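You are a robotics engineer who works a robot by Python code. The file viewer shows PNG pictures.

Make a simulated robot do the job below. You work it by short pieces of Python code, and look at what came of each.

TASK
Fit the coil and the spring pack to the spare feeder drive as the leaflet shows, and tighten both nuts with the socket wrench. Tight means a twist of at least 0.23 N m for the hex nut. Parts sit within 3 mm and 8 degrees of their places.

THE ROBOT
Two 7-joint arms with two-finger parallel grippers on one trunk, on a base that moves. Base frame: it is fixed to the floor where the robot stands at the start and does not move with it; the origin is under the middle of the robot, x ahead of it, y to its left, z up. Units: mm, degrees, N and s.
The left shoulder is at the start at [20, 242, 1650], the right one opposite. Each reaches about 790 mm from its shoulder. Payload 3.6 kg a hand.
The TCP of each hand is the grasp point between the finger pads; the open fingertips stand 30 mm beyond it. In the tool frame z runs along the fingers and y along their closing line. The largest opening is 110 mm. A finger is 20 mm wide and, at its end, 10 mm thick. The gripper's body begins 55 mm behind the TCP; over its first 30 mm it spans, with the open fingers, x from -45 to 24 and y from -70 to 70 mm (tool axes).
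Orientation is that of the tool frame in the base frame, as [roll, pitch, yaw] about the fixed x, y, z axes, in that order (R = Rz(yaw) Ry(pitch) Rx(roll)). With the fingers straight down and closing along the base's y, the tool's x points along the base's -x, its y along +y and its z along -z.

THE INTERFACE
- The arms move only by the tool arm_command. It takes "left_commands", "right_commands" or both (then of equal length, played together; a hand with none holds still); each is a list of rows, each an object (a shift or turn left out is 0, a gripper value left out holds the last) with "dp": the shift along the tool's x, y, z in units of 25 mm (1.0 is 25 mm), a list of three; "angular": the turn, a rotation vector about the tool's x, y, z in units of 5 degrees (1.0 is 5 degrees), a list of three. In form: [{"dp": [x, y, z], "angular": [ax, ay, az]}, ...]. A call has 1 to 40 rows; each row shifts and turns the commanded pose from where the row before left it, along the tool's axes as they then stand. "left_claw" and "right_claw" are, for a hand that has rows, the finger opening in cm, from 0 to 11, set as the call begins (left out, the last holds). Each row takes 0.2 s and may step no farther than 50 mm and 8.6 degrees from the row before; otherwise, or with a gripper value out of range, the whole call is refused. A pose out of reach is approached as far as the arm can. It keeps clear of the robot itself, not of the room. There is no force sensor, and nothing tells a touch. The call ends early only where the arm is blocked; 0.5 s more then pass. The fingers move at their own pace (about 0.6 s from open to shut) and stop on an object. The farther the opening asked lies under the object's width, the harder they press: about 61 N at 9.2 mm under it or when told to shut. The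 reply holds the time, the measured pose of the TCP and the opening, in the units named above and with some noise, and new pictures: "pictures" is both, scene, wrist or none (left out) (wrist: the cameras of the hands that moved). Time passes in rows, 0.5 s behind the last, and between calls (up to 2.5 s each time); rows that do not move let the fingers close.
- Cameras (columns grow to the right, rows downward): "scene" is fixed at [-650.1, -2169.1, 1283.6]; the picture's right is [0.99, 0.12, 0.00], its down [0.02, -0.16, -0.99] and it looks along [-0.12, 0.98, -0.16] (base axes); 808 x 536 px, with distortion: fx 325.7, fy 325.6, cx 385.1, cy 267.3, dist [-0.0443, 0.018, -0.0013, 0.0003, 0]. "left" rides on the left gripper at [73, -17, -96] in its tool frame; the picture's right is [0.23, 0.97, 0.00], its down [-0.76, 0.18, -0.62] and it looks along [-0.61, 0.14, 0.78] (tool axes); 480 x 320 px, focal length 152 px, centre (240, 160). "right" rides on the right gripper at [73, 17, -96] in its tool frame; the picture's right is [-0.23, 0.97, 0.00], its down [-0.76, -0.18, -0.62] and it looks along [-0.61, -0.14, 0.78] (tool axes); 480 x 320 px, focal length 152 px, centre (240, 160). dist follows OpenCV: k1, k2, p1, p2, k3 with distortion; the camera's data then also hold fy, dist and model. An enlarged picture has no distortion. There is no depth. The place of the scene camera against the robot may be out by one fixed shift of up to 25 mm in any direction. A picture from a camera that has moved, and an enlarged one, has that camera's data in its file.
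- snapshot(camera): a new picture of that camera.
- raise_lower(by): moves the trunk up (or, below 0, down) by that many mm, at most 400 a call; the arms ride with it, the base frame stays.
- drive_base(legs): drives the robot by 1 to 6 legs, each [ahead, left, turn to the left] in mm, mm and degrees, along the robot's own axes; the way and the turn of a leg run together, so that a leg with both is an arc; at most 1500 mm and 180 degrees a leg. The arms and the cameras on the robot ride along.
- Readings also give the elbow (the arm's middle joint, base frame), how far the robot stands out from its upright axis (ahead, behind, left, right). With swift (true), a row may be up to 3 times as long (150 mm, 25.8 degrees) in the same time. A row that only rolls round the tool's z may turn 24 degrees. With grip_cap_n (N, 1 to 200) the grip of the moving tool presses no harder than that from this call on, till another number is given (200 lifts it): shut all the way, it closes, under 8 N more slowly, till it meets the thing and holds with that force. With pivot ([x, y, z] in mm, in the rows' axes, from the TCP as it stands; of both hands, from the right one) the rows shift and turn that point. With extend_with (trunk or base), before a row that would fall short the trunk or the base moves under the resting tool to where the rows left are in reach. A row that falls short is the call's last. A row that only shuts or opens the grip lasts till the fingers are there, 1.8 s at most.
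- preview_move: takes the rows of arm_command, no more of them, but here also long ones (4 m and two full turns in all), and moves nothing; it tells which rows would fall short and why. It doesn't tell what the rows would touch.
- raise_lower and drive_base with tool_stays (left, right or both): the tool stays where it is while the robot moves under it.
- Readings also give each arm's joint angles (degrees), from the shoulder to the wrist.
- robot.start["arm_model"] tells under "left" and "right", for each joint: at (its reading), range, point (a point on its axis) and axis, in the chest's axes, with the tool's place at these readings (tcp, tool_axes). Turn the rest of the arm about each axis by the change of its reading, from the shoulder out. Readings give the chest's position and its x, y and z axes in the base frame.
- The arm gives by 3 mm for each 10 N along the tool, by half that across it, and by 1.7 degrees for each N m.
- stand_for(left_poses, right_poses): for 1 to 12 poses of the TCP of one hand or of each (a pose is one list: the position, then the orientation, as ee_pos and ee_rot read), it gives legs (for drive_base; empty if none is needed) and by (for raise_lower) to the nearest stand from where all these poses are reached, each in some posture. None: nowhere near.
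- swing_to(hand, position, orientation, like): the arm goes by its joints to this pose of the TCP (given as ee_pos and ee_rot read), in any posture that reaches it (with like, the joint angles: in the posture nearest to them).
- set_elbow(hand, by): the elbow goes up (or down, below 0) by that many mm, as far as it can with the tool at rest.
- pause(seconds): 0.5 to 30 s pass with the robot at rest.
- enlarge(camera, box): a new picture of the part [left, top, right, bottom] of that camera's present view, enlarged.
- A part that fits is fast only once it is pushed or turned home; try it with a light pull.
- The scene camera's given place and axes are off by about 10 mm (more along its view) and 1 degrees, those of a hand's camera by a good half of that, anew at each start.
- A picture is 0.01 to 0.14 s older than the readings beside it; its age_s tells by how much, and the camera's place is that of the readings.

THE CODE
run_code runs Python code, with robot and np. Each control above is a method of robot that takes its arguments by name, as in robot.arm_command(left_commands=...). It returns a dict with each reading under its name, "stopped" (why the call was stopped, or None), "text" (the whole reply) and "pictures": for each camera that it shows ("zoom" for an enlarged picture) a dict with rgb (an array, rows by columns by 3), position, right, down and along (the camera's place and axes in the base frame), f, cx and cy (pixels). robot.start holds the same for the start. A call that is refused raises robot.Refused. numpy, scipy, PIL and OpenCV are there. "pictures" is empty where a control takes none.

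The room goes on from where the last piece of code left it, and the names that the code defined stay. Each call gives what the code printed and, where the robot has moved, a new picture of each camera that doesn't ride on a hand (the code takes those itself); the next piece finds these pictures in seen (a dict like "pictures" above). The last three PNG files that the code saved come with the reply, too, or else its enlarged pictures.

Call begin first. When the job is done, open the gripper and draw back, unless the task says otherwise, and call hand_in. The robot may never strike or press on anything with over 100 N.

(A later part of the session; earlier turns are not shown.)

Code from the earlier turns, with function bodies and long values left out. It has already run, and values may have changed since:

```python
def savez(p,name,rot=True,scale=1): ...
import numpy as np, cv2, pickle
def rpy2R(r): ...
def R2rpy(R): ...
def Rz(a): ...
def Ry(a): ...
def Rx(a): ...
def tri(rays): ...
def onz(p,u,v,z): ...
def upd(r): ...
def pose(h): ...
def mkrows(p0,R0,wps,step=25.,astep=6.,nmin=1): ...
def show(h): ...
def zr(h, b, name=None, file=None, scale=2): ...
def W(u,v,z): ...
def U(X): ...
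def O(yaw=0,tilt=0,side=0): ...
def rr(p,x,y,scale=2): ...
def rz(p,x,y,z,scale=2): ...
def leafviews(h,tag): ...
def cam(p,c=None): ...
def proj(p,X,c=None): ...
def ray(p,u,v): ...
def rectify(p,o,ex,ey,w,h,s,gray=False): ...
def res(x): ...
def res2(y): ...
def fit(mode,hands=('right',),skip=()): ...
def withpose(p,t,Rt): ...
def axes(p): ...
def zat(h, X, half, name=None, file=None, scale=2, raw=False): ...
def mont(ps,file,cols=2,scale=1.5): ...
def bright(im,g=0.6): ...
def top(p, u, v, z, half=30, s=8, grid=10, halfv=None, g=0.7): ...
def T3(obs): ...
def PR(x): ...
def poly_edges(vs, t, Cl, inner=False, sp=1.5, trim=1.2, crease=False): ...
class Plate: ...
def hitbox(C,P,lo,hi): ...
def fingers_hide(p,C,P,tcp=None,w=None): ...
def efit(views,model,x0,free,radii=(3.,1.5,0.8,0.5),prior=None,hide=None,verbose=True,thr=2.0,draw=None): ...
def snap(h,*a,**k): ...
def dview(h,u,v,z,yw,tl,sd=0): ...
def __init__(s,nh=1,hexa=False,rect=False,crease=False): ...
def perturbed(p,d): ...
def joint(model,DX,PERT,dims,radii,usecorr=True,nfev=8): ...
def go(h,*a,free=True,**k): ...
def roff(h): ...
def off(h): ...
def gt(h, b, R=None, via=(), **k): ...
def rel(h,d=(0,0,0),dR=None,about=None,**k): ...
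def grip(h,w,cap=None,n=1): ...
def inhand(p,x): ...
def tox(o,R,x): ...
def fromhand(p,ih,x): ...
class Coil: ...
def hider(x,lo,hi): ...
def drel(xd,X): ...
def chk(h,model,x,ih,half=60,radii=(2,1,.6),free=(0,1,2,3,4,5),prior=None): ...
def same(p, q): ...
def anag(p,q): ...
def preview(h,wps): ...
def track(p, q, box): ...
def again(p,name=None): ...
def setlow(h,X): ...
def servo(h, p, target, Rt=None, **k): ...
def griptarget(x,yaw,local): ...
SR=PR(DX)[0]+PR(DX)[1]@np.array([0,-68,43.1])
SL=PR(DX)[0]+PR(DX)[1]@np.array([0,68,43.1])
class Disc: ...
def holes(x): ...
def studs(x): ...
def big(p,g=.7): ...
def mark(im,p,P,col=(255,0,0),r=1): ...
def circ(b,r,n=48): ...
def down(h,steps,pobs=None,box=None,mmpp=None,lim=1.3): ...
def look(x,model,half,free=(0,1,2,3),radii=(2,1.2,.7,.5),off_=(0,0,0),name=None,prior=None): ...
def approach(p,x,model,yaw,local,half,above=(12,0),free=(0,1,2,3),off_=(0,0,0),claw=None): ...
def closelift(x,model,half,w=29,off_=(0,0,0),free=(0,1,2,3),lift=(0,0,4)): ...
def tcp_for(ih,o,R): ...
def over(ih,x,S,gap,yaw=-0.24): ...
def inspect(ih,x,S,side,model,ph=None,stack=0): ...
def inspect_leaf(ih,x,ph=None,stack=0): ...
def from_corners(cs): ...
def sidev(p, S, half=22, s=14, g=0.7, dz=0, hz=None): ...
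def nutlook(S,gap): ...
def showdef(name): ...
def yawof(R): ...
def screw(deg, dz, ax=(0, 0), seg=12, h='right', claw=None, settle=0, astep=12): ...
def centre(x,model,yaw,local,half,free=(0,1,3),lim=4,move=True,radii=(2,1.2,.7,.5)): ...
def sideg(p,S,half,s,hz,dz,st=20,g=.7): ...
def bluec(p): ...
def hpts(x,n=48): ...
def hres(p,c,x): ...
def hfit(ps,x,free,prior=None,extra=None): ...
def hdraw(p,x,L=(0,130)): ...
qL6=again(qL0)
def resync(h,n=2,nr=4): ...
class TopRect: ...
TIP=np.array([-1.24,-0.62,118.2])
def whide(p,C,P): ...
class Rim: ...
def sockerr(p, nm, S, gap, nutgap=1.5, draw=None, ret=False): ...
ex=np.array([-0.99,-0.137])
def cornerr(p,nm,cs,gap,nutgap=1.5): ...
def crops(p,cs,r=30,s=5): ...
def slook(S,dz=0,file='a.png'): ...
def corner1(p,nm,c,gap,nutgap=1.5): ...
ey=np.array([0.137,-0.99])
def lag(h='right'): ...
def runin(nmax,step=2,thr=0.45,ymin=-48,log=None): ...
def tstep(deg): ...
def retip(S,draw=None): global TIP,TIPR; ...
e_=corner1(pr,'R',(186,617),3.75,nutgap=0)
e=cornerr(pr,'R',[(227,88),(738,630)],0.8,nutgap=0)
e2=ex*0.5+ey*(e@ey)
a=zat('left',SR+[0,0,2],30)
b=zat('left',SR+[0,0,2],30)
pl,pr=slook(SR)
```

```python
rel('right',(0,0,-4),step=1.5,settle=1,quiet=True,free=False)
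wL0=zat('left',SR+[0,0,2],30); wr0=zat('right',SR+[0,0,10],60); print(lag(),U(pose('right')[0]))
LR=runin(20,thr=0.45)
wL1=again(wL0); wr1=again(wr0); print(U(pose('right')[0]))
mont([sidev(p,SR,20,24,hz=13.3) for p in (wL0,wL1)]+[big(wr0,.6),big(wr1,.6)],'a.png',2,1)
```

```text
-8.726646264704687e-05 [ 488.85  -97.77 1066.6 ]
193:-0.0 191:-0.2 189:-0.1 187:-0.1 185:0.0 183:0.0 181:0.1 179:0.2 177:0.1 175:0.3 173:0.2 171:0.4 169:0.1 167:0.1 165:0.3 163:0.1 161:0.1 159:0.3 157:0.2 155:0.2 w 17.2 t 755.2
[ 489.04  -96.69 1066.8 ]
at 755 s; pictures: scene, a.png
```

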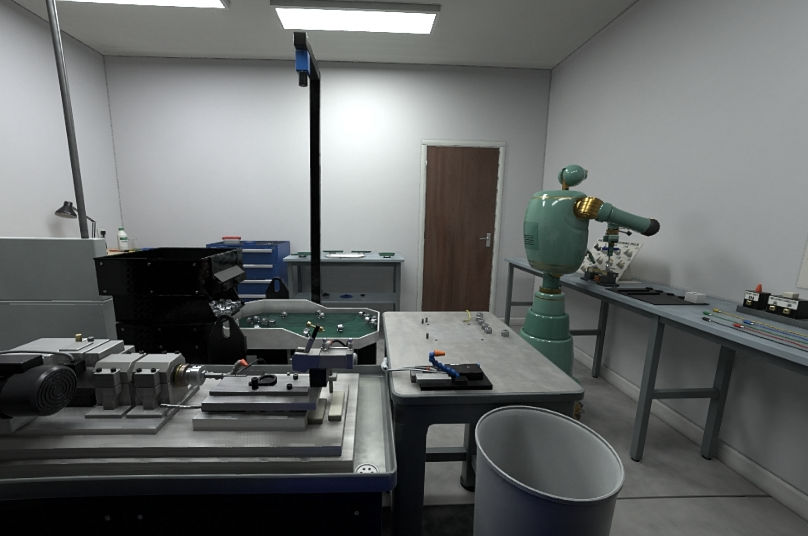

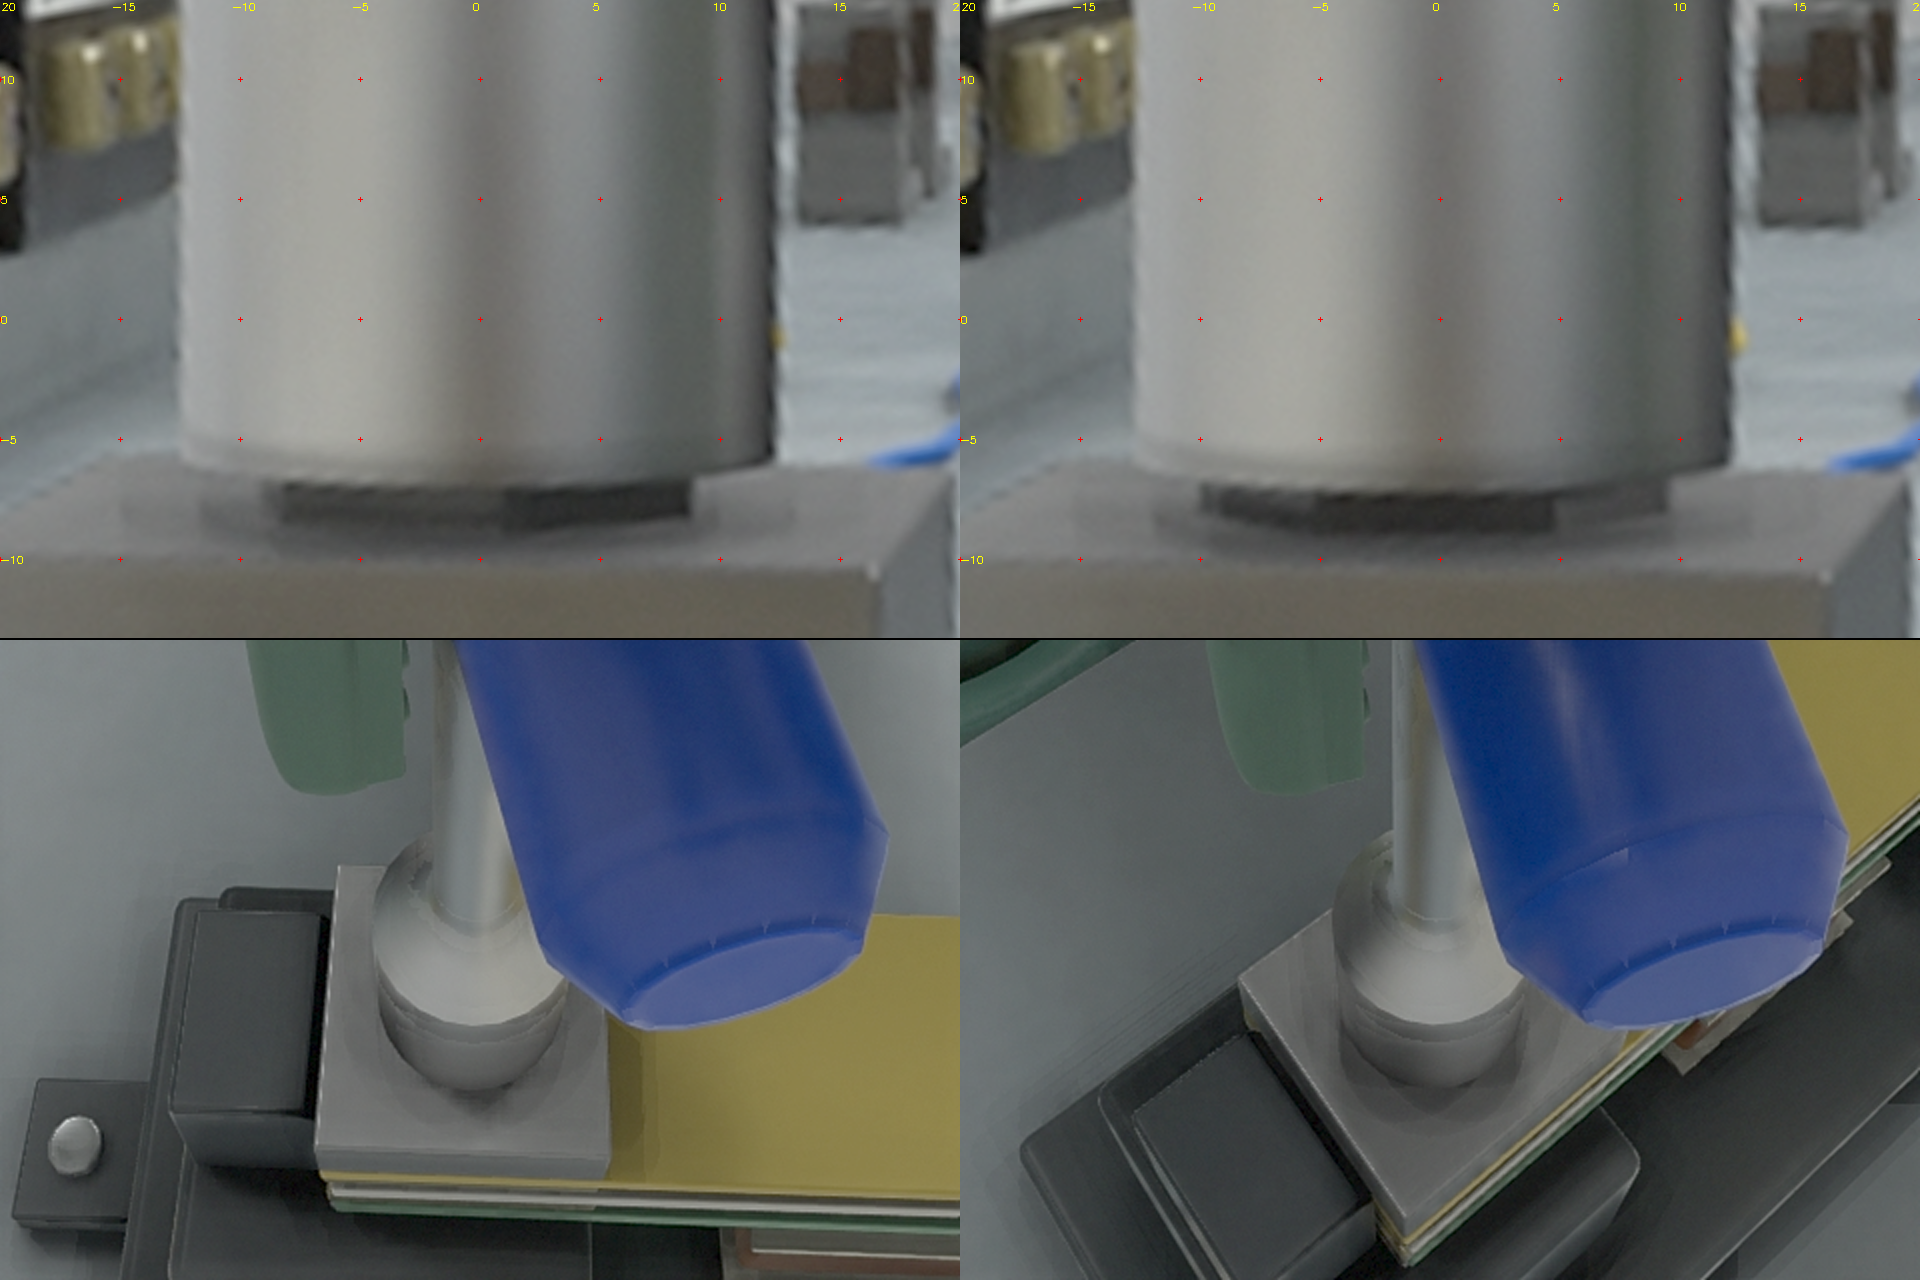

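```python
LR=runin(20,thr=0.75)
wL2=again(wL0); wr2=again(wr0); print(U(pose('right')[0]))
mont([sidev(p,SR,20,24,hz=13.3) for p in (wL1,wL2)]+[big(wr1,.6),big(wr2,.6)],'a.png',2,1)
```

```text
153:-0.0 151:0.2 149:0.1 147:0.2 145:0.2 143:0.4 141:0.1 139:0.3 137:0.3 135:-0.0 133:0.1 131:0.4 129:0.2 127:0.3 125:0.1 123:0.2 121:0.1 119:0.4 117:0.3 115:0.4 w 17.2 t 764.6
[ 488.83  -96.75 1066.5 ]
at 765 s; pictures: scene, a.png
```

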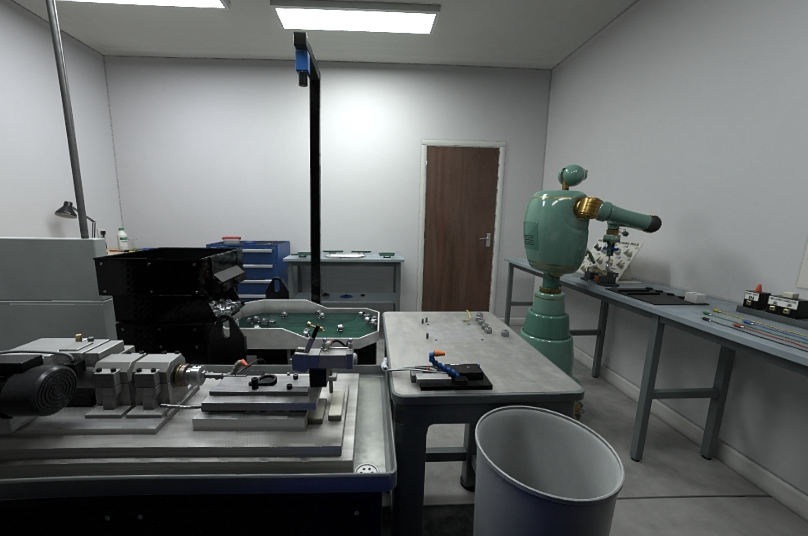

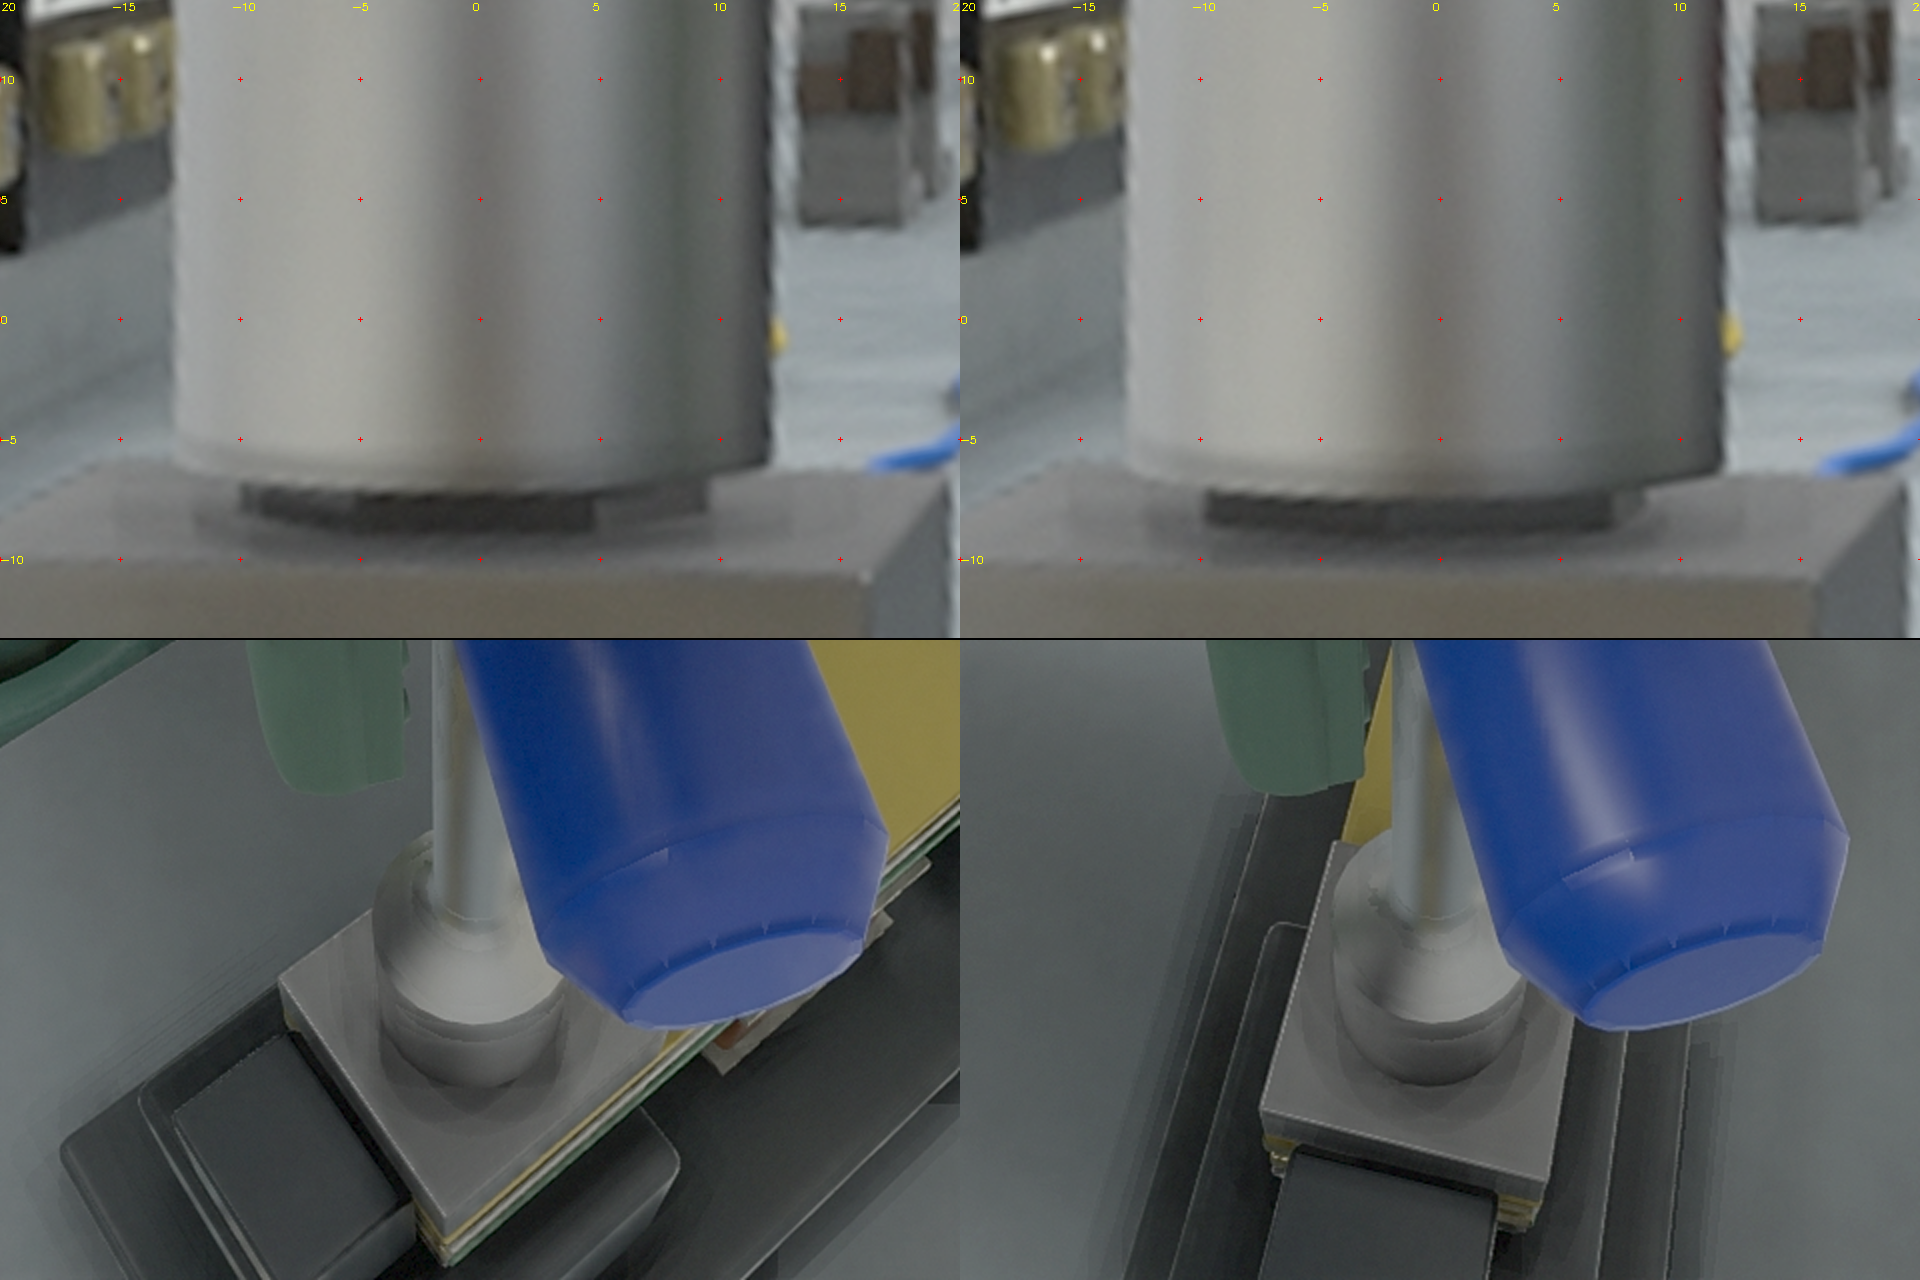

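```python
LR=runin(25,thr=0.95); print(np.mean([l for _,l in LR[-8:]]))
wL3=again(wL0); wr3=again(wr0); print(U(pose('right')[0]))
mont([sidev(p,SR,20,24,hz=13.3) for p in (wL2,wL3)]+[big(wr2,.6),big(wr3,.6)],'a.png',2,1)
```

```text
113:0.2 111:0.3 109:0.3 107:0.3 105:0.3 103:-0.1 101:0.1 99:0.0 97:0.2 95:0.3 93:0.2 91:0.2 89:0.1 87:0.2 85:0.2 83:0.3 81:-0.1 79:0.2 77:0.2 75:0.0 73:0.4 71:0.1 69:0.3 67:-0.0 65:-0.1 w 17.2 t 777.0
0.1375
[ 490.34  -98.54 1065.9 ]
at 777 s; pictures: scene, a.png
```

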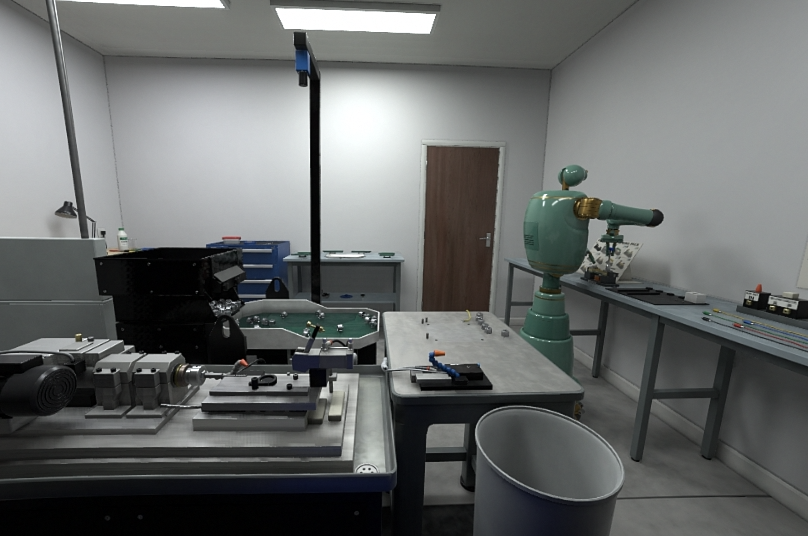

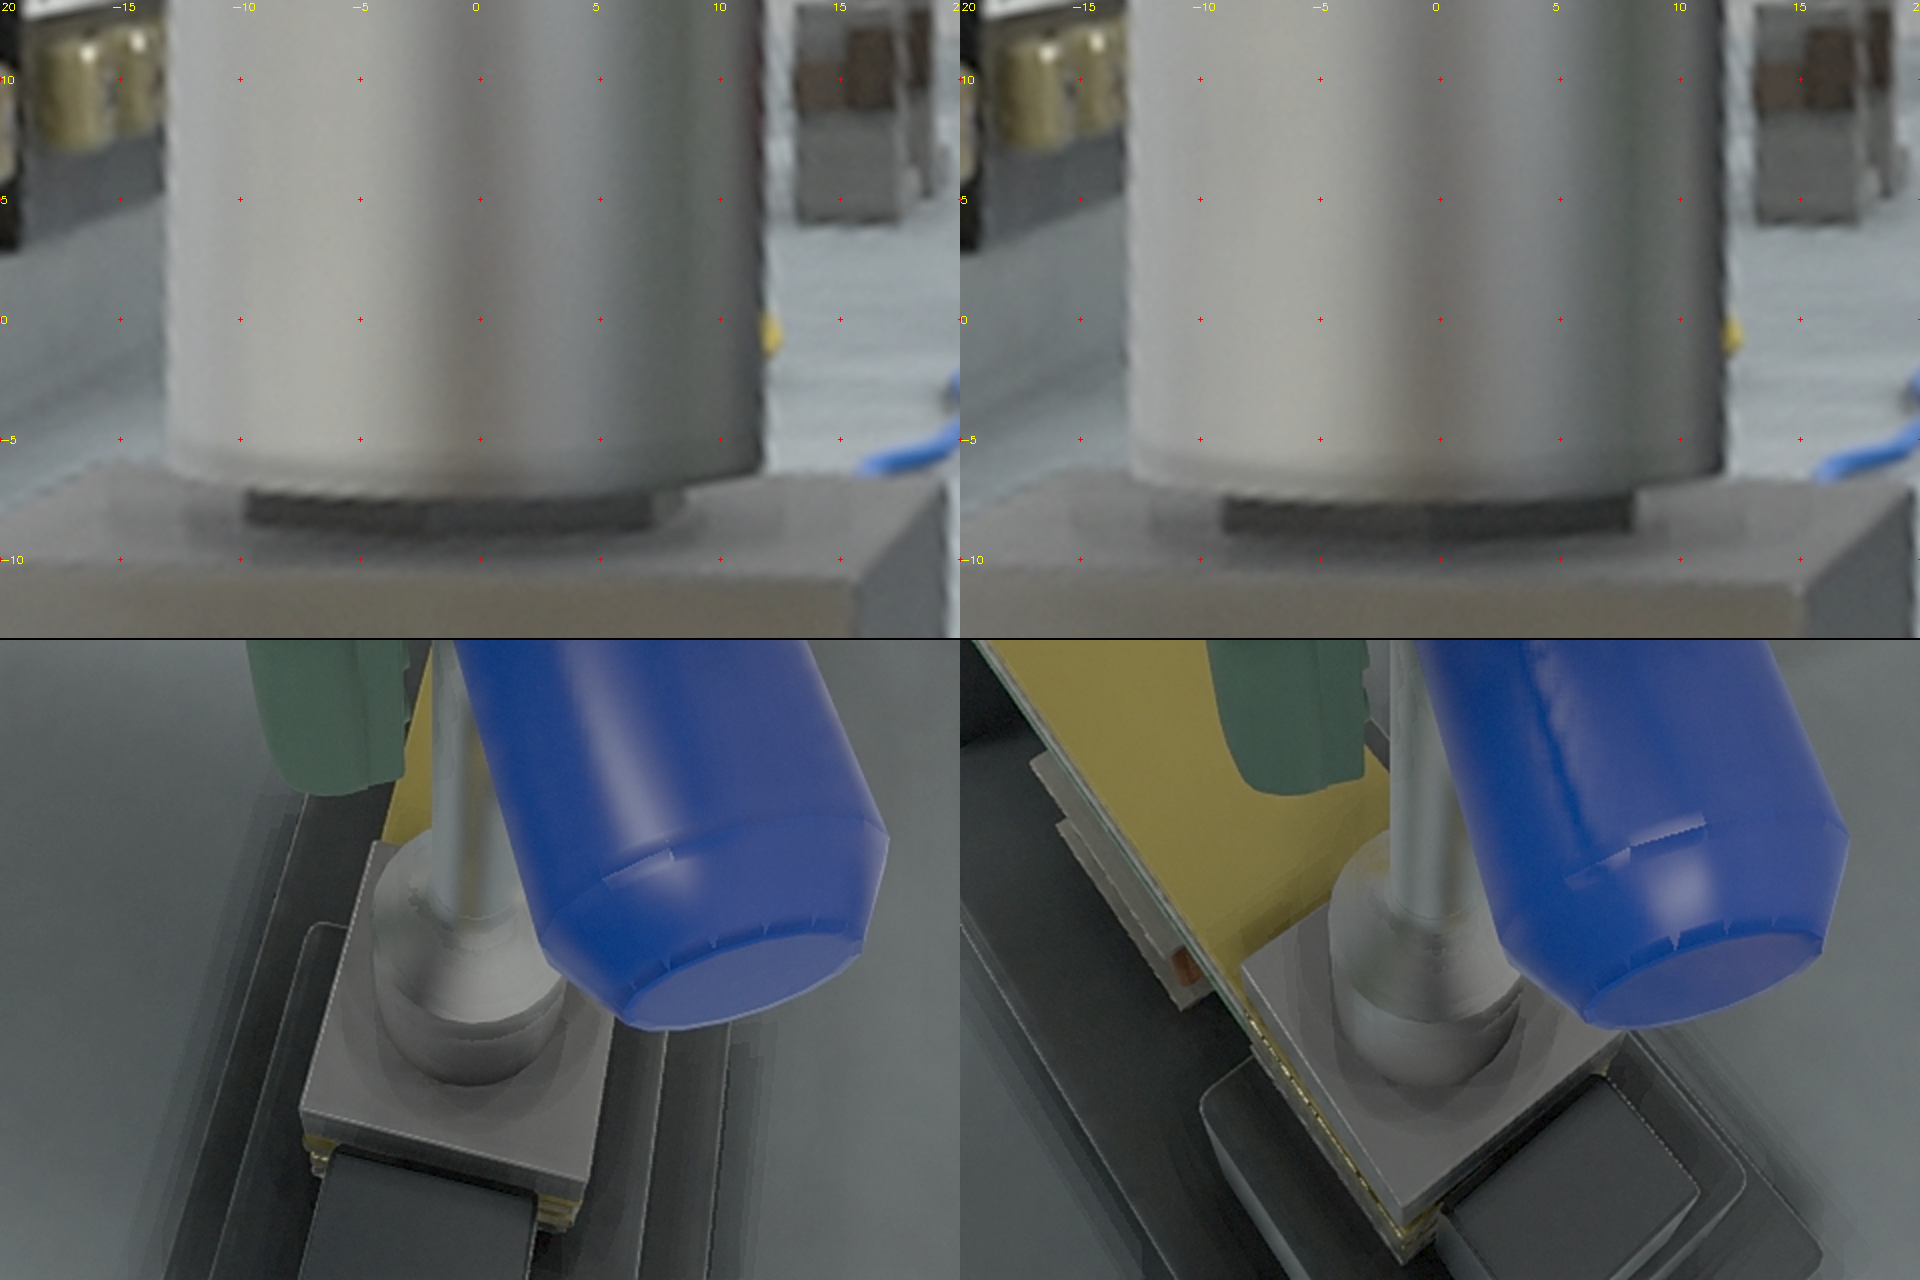

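```python
pr=zat('right',SR+[0,0,-12],42); pl=zat('left',SR+[0,0,-12],45)
showdef('top')
tp=U(pr['tcp'][0]+pr['tcp'][1]@TIP); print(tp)
im1=top(pr,490,-96.5,tp[2]-2.3,34,14,grid=10)
print(np.shape(im1))
mont([big(pr,.55),sidev(pl,SR,30,16,hz=20,dz=-12),sidev(qL6,SR,30,16,hz=20,dz=-12),im1[:640] if im1.shape[0]<=640 else cv2.resize(im1,(640,640))],'a.png',2,1)
```

```text
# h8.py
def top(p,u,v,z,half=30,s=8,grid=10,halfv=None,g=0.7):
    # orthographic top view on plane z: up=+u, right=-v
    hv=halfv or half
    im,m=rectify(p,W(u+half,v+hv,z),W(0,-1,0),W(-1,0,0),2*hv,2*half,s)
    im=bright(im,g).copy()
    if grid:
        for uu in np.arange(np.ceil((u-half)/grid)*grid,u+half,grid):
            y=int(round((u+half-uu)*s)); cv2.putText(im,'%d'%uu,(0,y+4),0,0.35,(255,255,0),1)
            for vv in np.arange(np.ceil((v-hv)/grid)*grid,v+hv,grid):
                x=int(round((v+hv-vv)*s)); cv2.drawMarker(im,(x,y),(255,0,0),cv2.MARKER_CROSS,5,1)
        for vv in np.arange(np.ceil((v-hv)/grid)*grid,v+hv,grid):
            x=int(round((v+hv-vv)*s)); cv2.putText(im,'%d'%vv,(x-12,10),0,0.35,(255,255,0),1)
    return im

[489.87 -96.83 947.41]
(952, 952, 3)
at 777 s; pictures: a.png
```

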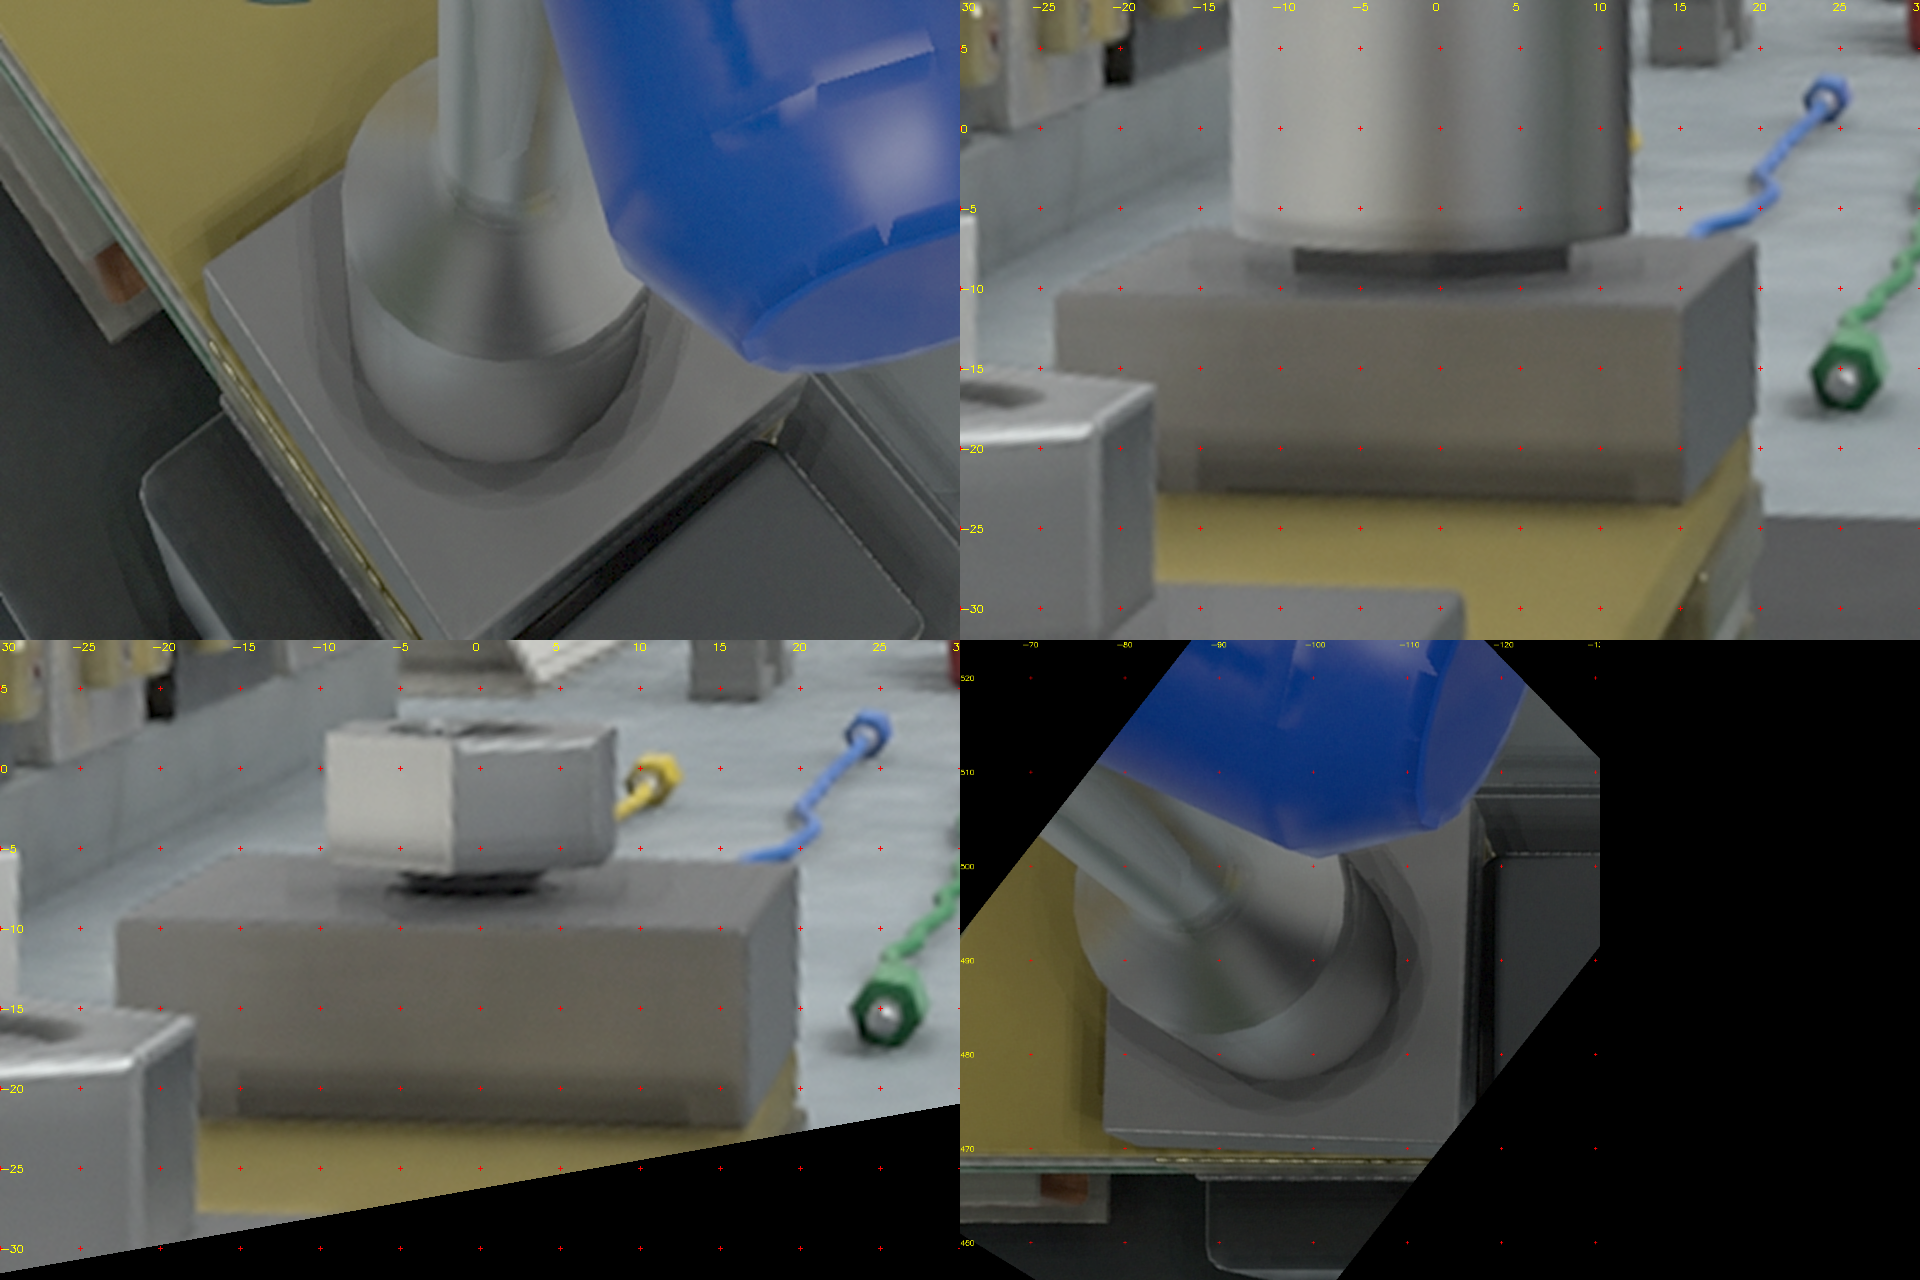

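```python
LR=runin(25,thr=0.75); print(np.mean([l for _,l in LR[-8:]]))
wL4=again(wL0); wr4=again(wr0); print(U(pose('right')[0]))
mont([sidev(p,SR,20,24,hz=13.3) for p in (wL3,wL4)]+[big(wr3,.6),big(wr4,.6)],'a.png',2,1)
```

```text
63:-0.0 61:0.4 59:0.1 57:-0.1 55:-0.2 53:0.2 51:0.0 49:-0.0 47:-0.2 45:0.4 43:0.0 41:0.2 39:-0.2 37:-0.0 35:0.1 33:0.3 31:0.1 29:0.3 27:0.1 25:-0.0 23:-0.1 21:0.4 19:0.2 17:0.1 15:-0.1 w 17.2 t 789.4
0.11250000000000002
[ 490.13  -97.39 1065.9 ]
at 789 s; pictures: scene, a.png
```

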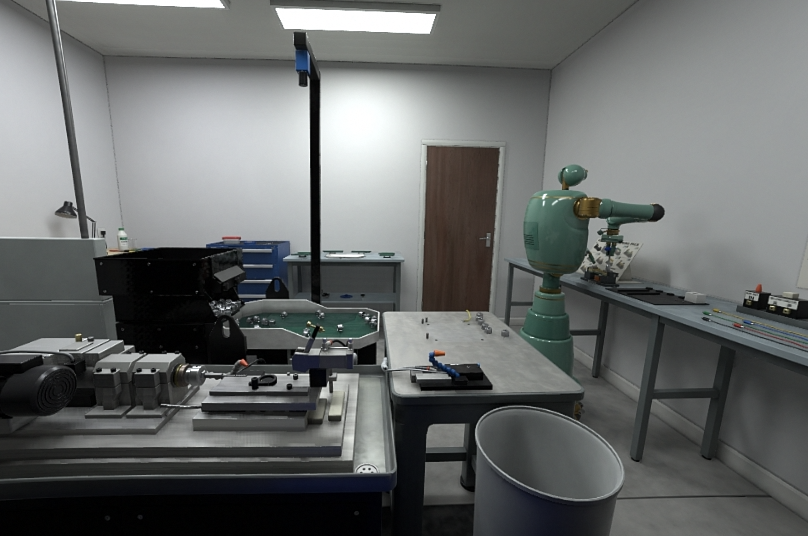

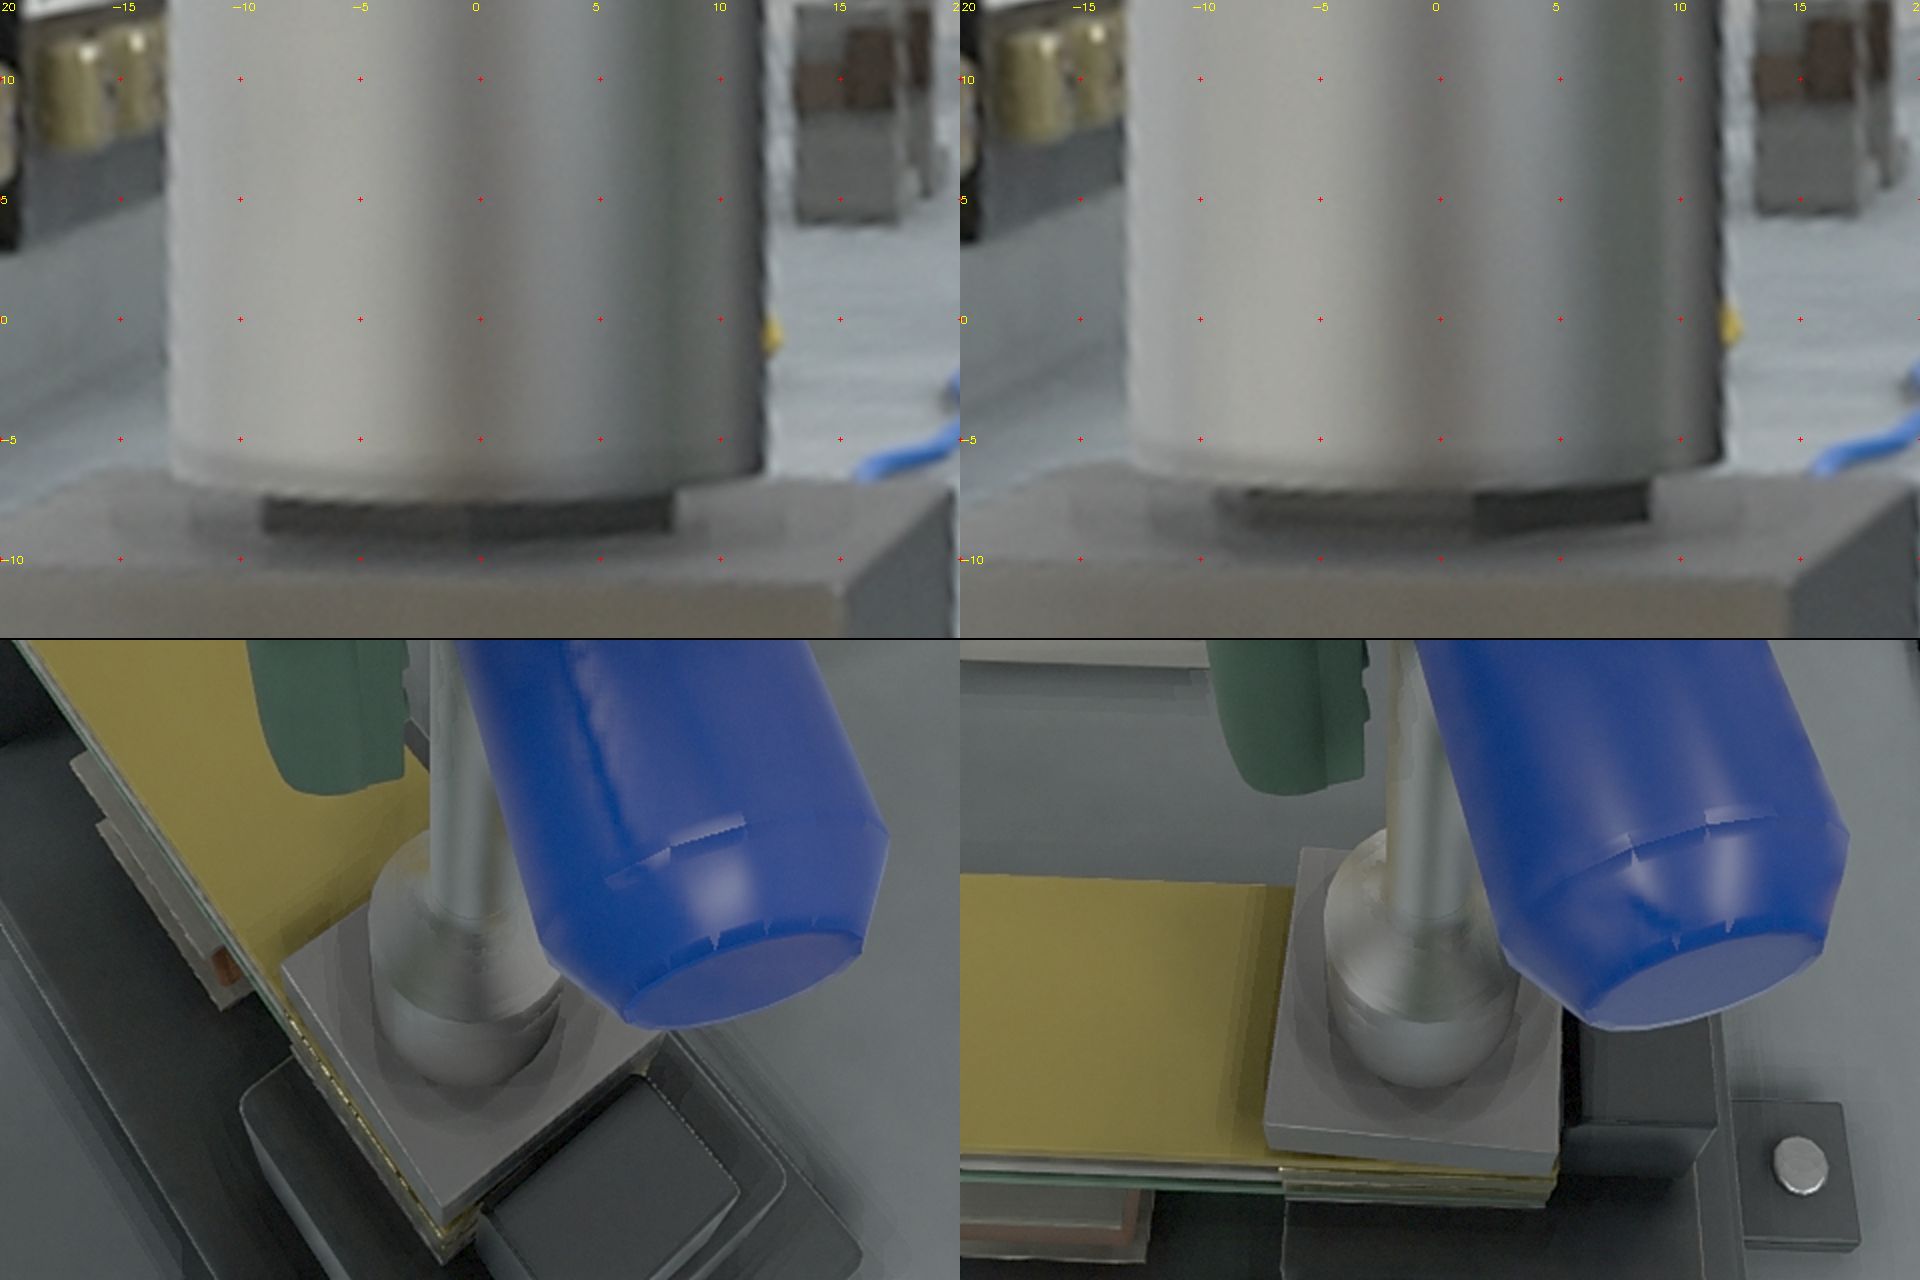

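```python
LR=runin(15,thr=0.6); print(np.mean([l for _,l in LR[-8:]]))
wL5=again(wL0); wr5=again(wr0); print(U(pose('right')[0]))
mont([sidev(p,SR,20,24,hz=13.3) for p in (wL4,wL5)]+[big(wr4,.6),big(wr5,.6)],'a.png',2,1)
```

```text
13:-0.0 11:0.1 9:0.1 7:0.1 5:0.1 3:-0.2 1:0.1 -1:0.2 -3:0.1 -5:0.0 -7:0.3 -9:0.1 -11:0.0 -13:0.4 -15:0.2 w 17.2 t 797.5
0.16250000000000003
[ 489.14  -97.83 1064.6 ]
at 798 s; pictures: scene, a.png
```

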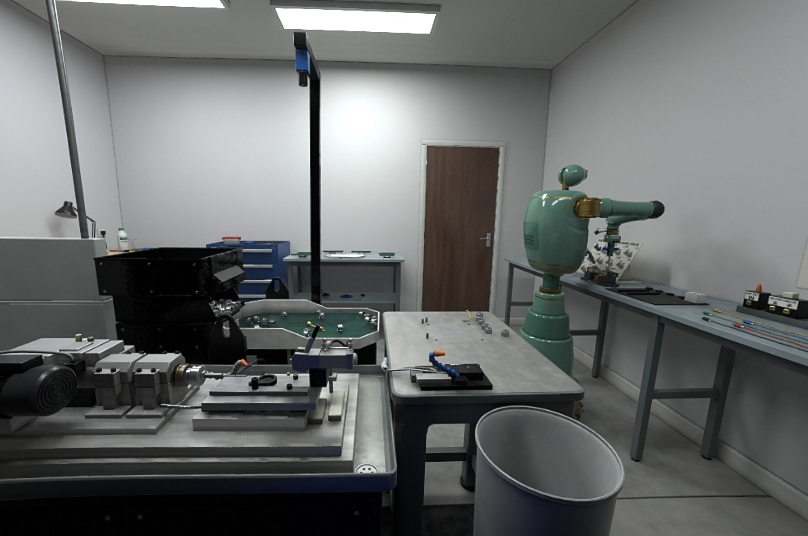

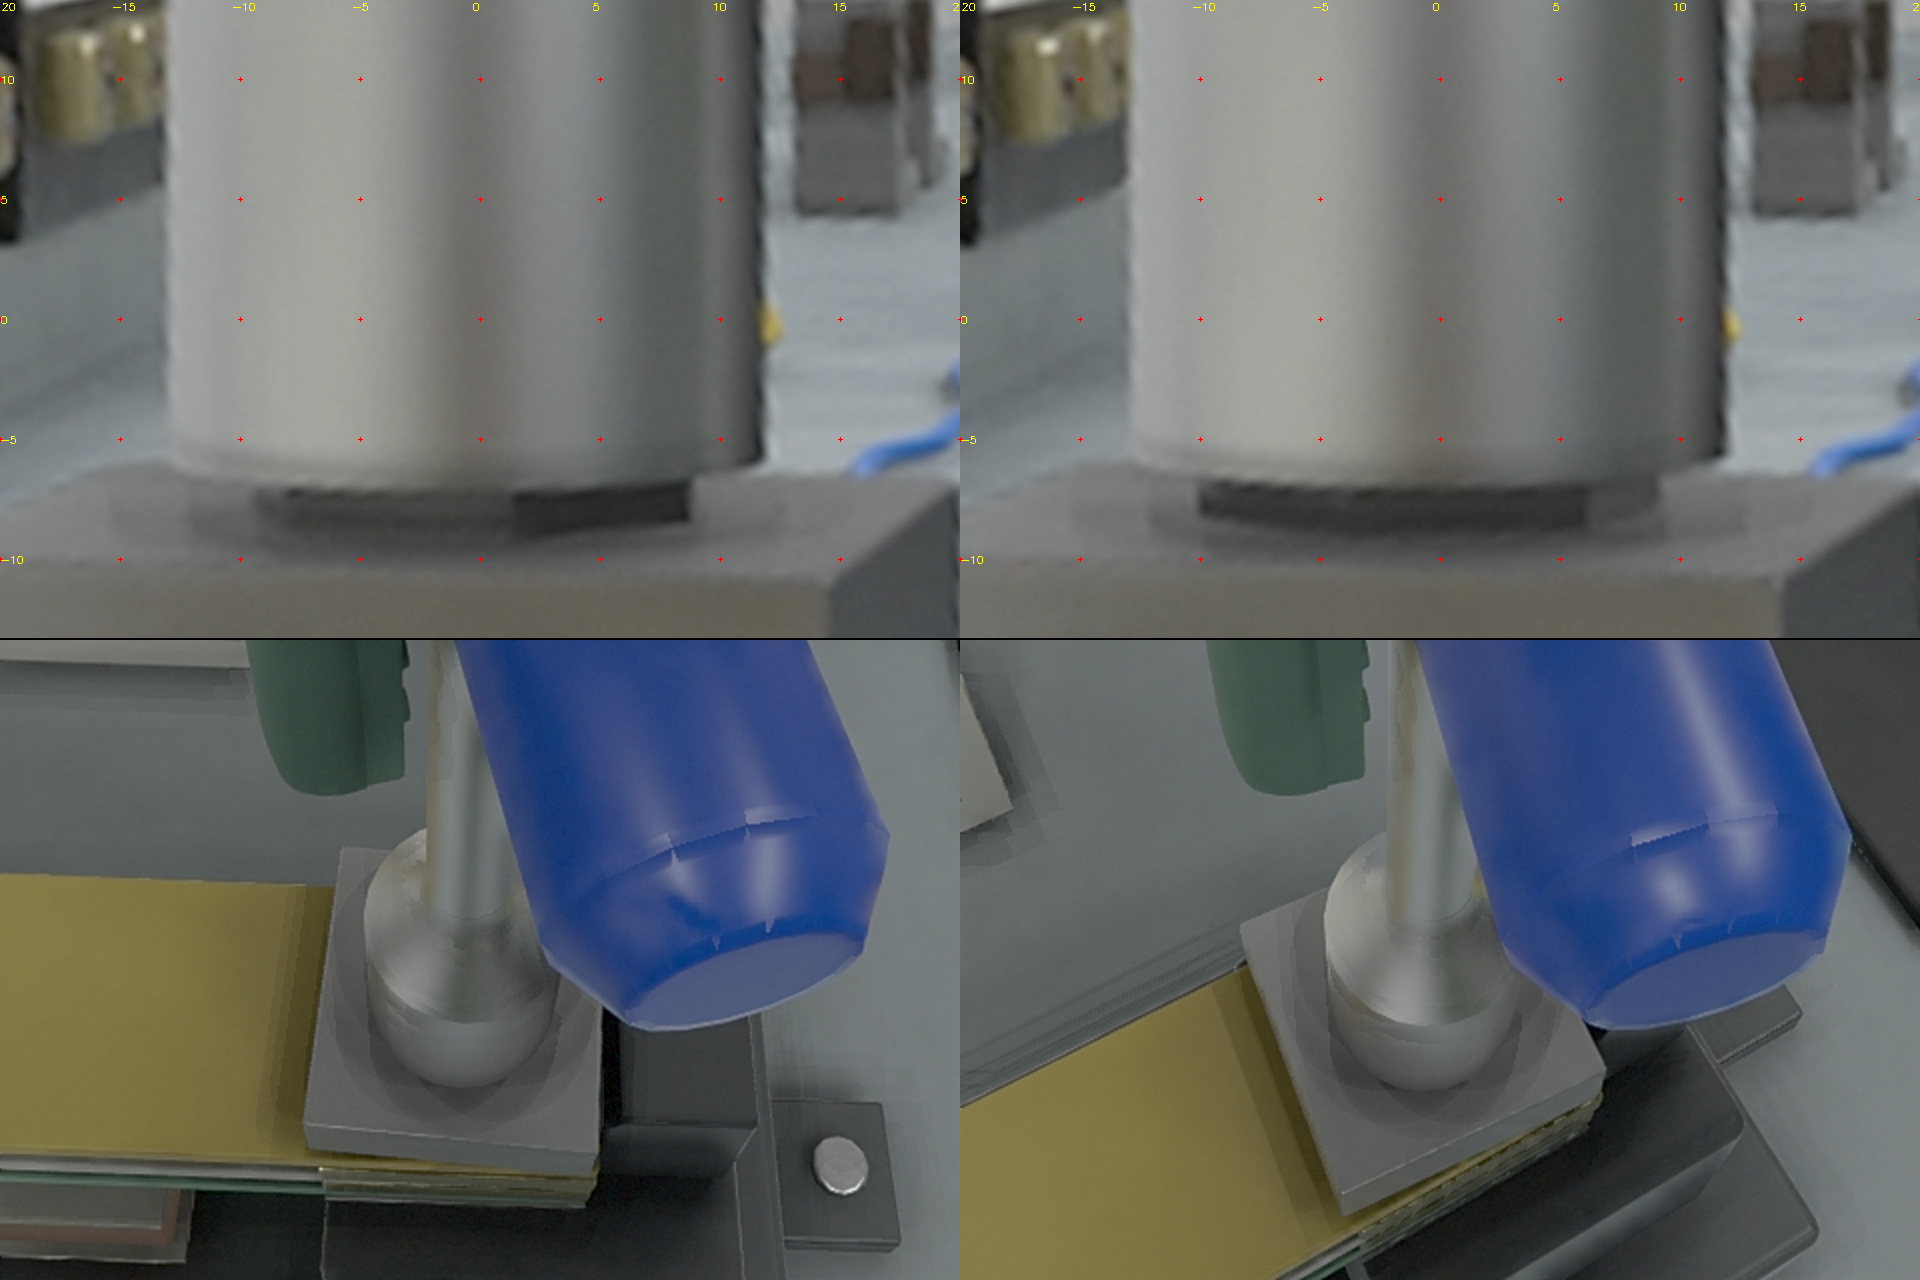

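```python
plA=zat('left',SL+[0,0,-8],32)
print(preview('left',[(W(370,130,985),O(-90,50)),(W(375,120,940),O(-72,50))]))
gt('left',(375,120,940),O(-72,50),via=[((370,130,985),O(-90,50))],step=15,settle=1)
pa=zat('left',W(471,-96.5,925),50); pb=zat('left',W(471,39,925),40); pc=zat('left',W(471,-28,915),70)
def faceu(p,u,v,z,hv,hz,s,g=.6,st=5):
    im,m=rectify(p,W(u,v+hv,z+hz),W(0,-1,0),np.array([0,0,-1.]),2*hv,2*hz,s); im=bright(im,g).copy()
    for zz in np.arange(np.ceil((z-hz)/st)*st,z+hz,st):
        y=int(round((z+hz-zz)*s)); cv2.putText(im,'%d'%zz,(0,y+4),0,.35,(255,255,0),1)
        for vv in np.arange(np.ceil((v-hv)/10)*10,v+hv,10): cv2.drawMarker(im,(int(round((v+hv-vv)*s)),y),(255,0,0),cv2.MARKER_CROSS,5,1)
    return im
mont([big(pb,.55),big(pa,.55),big(pc,.55),sidev(plA,SL,20,24,hz=13.3,dz=-6)],'a.png',2,1)
mont([faceu(pb,471.4,39.4,928,32,26,14),faceu(pa,471,-96.5,928,32,26,14)],'b.png',2,1)
```

```text
every row is in reach
None
left at [348.9 182.9 940.6] [-179.7, 50.1, 118.0] err [1.34 0.26 1.04] [-0.21  0.25 -0.34] w 110.2 q [-6.1, 73.1, -44.4, 127.7, 84.9, -22.6, -43.5]
at 800 s; pictures: scene, a.png, b.png
```

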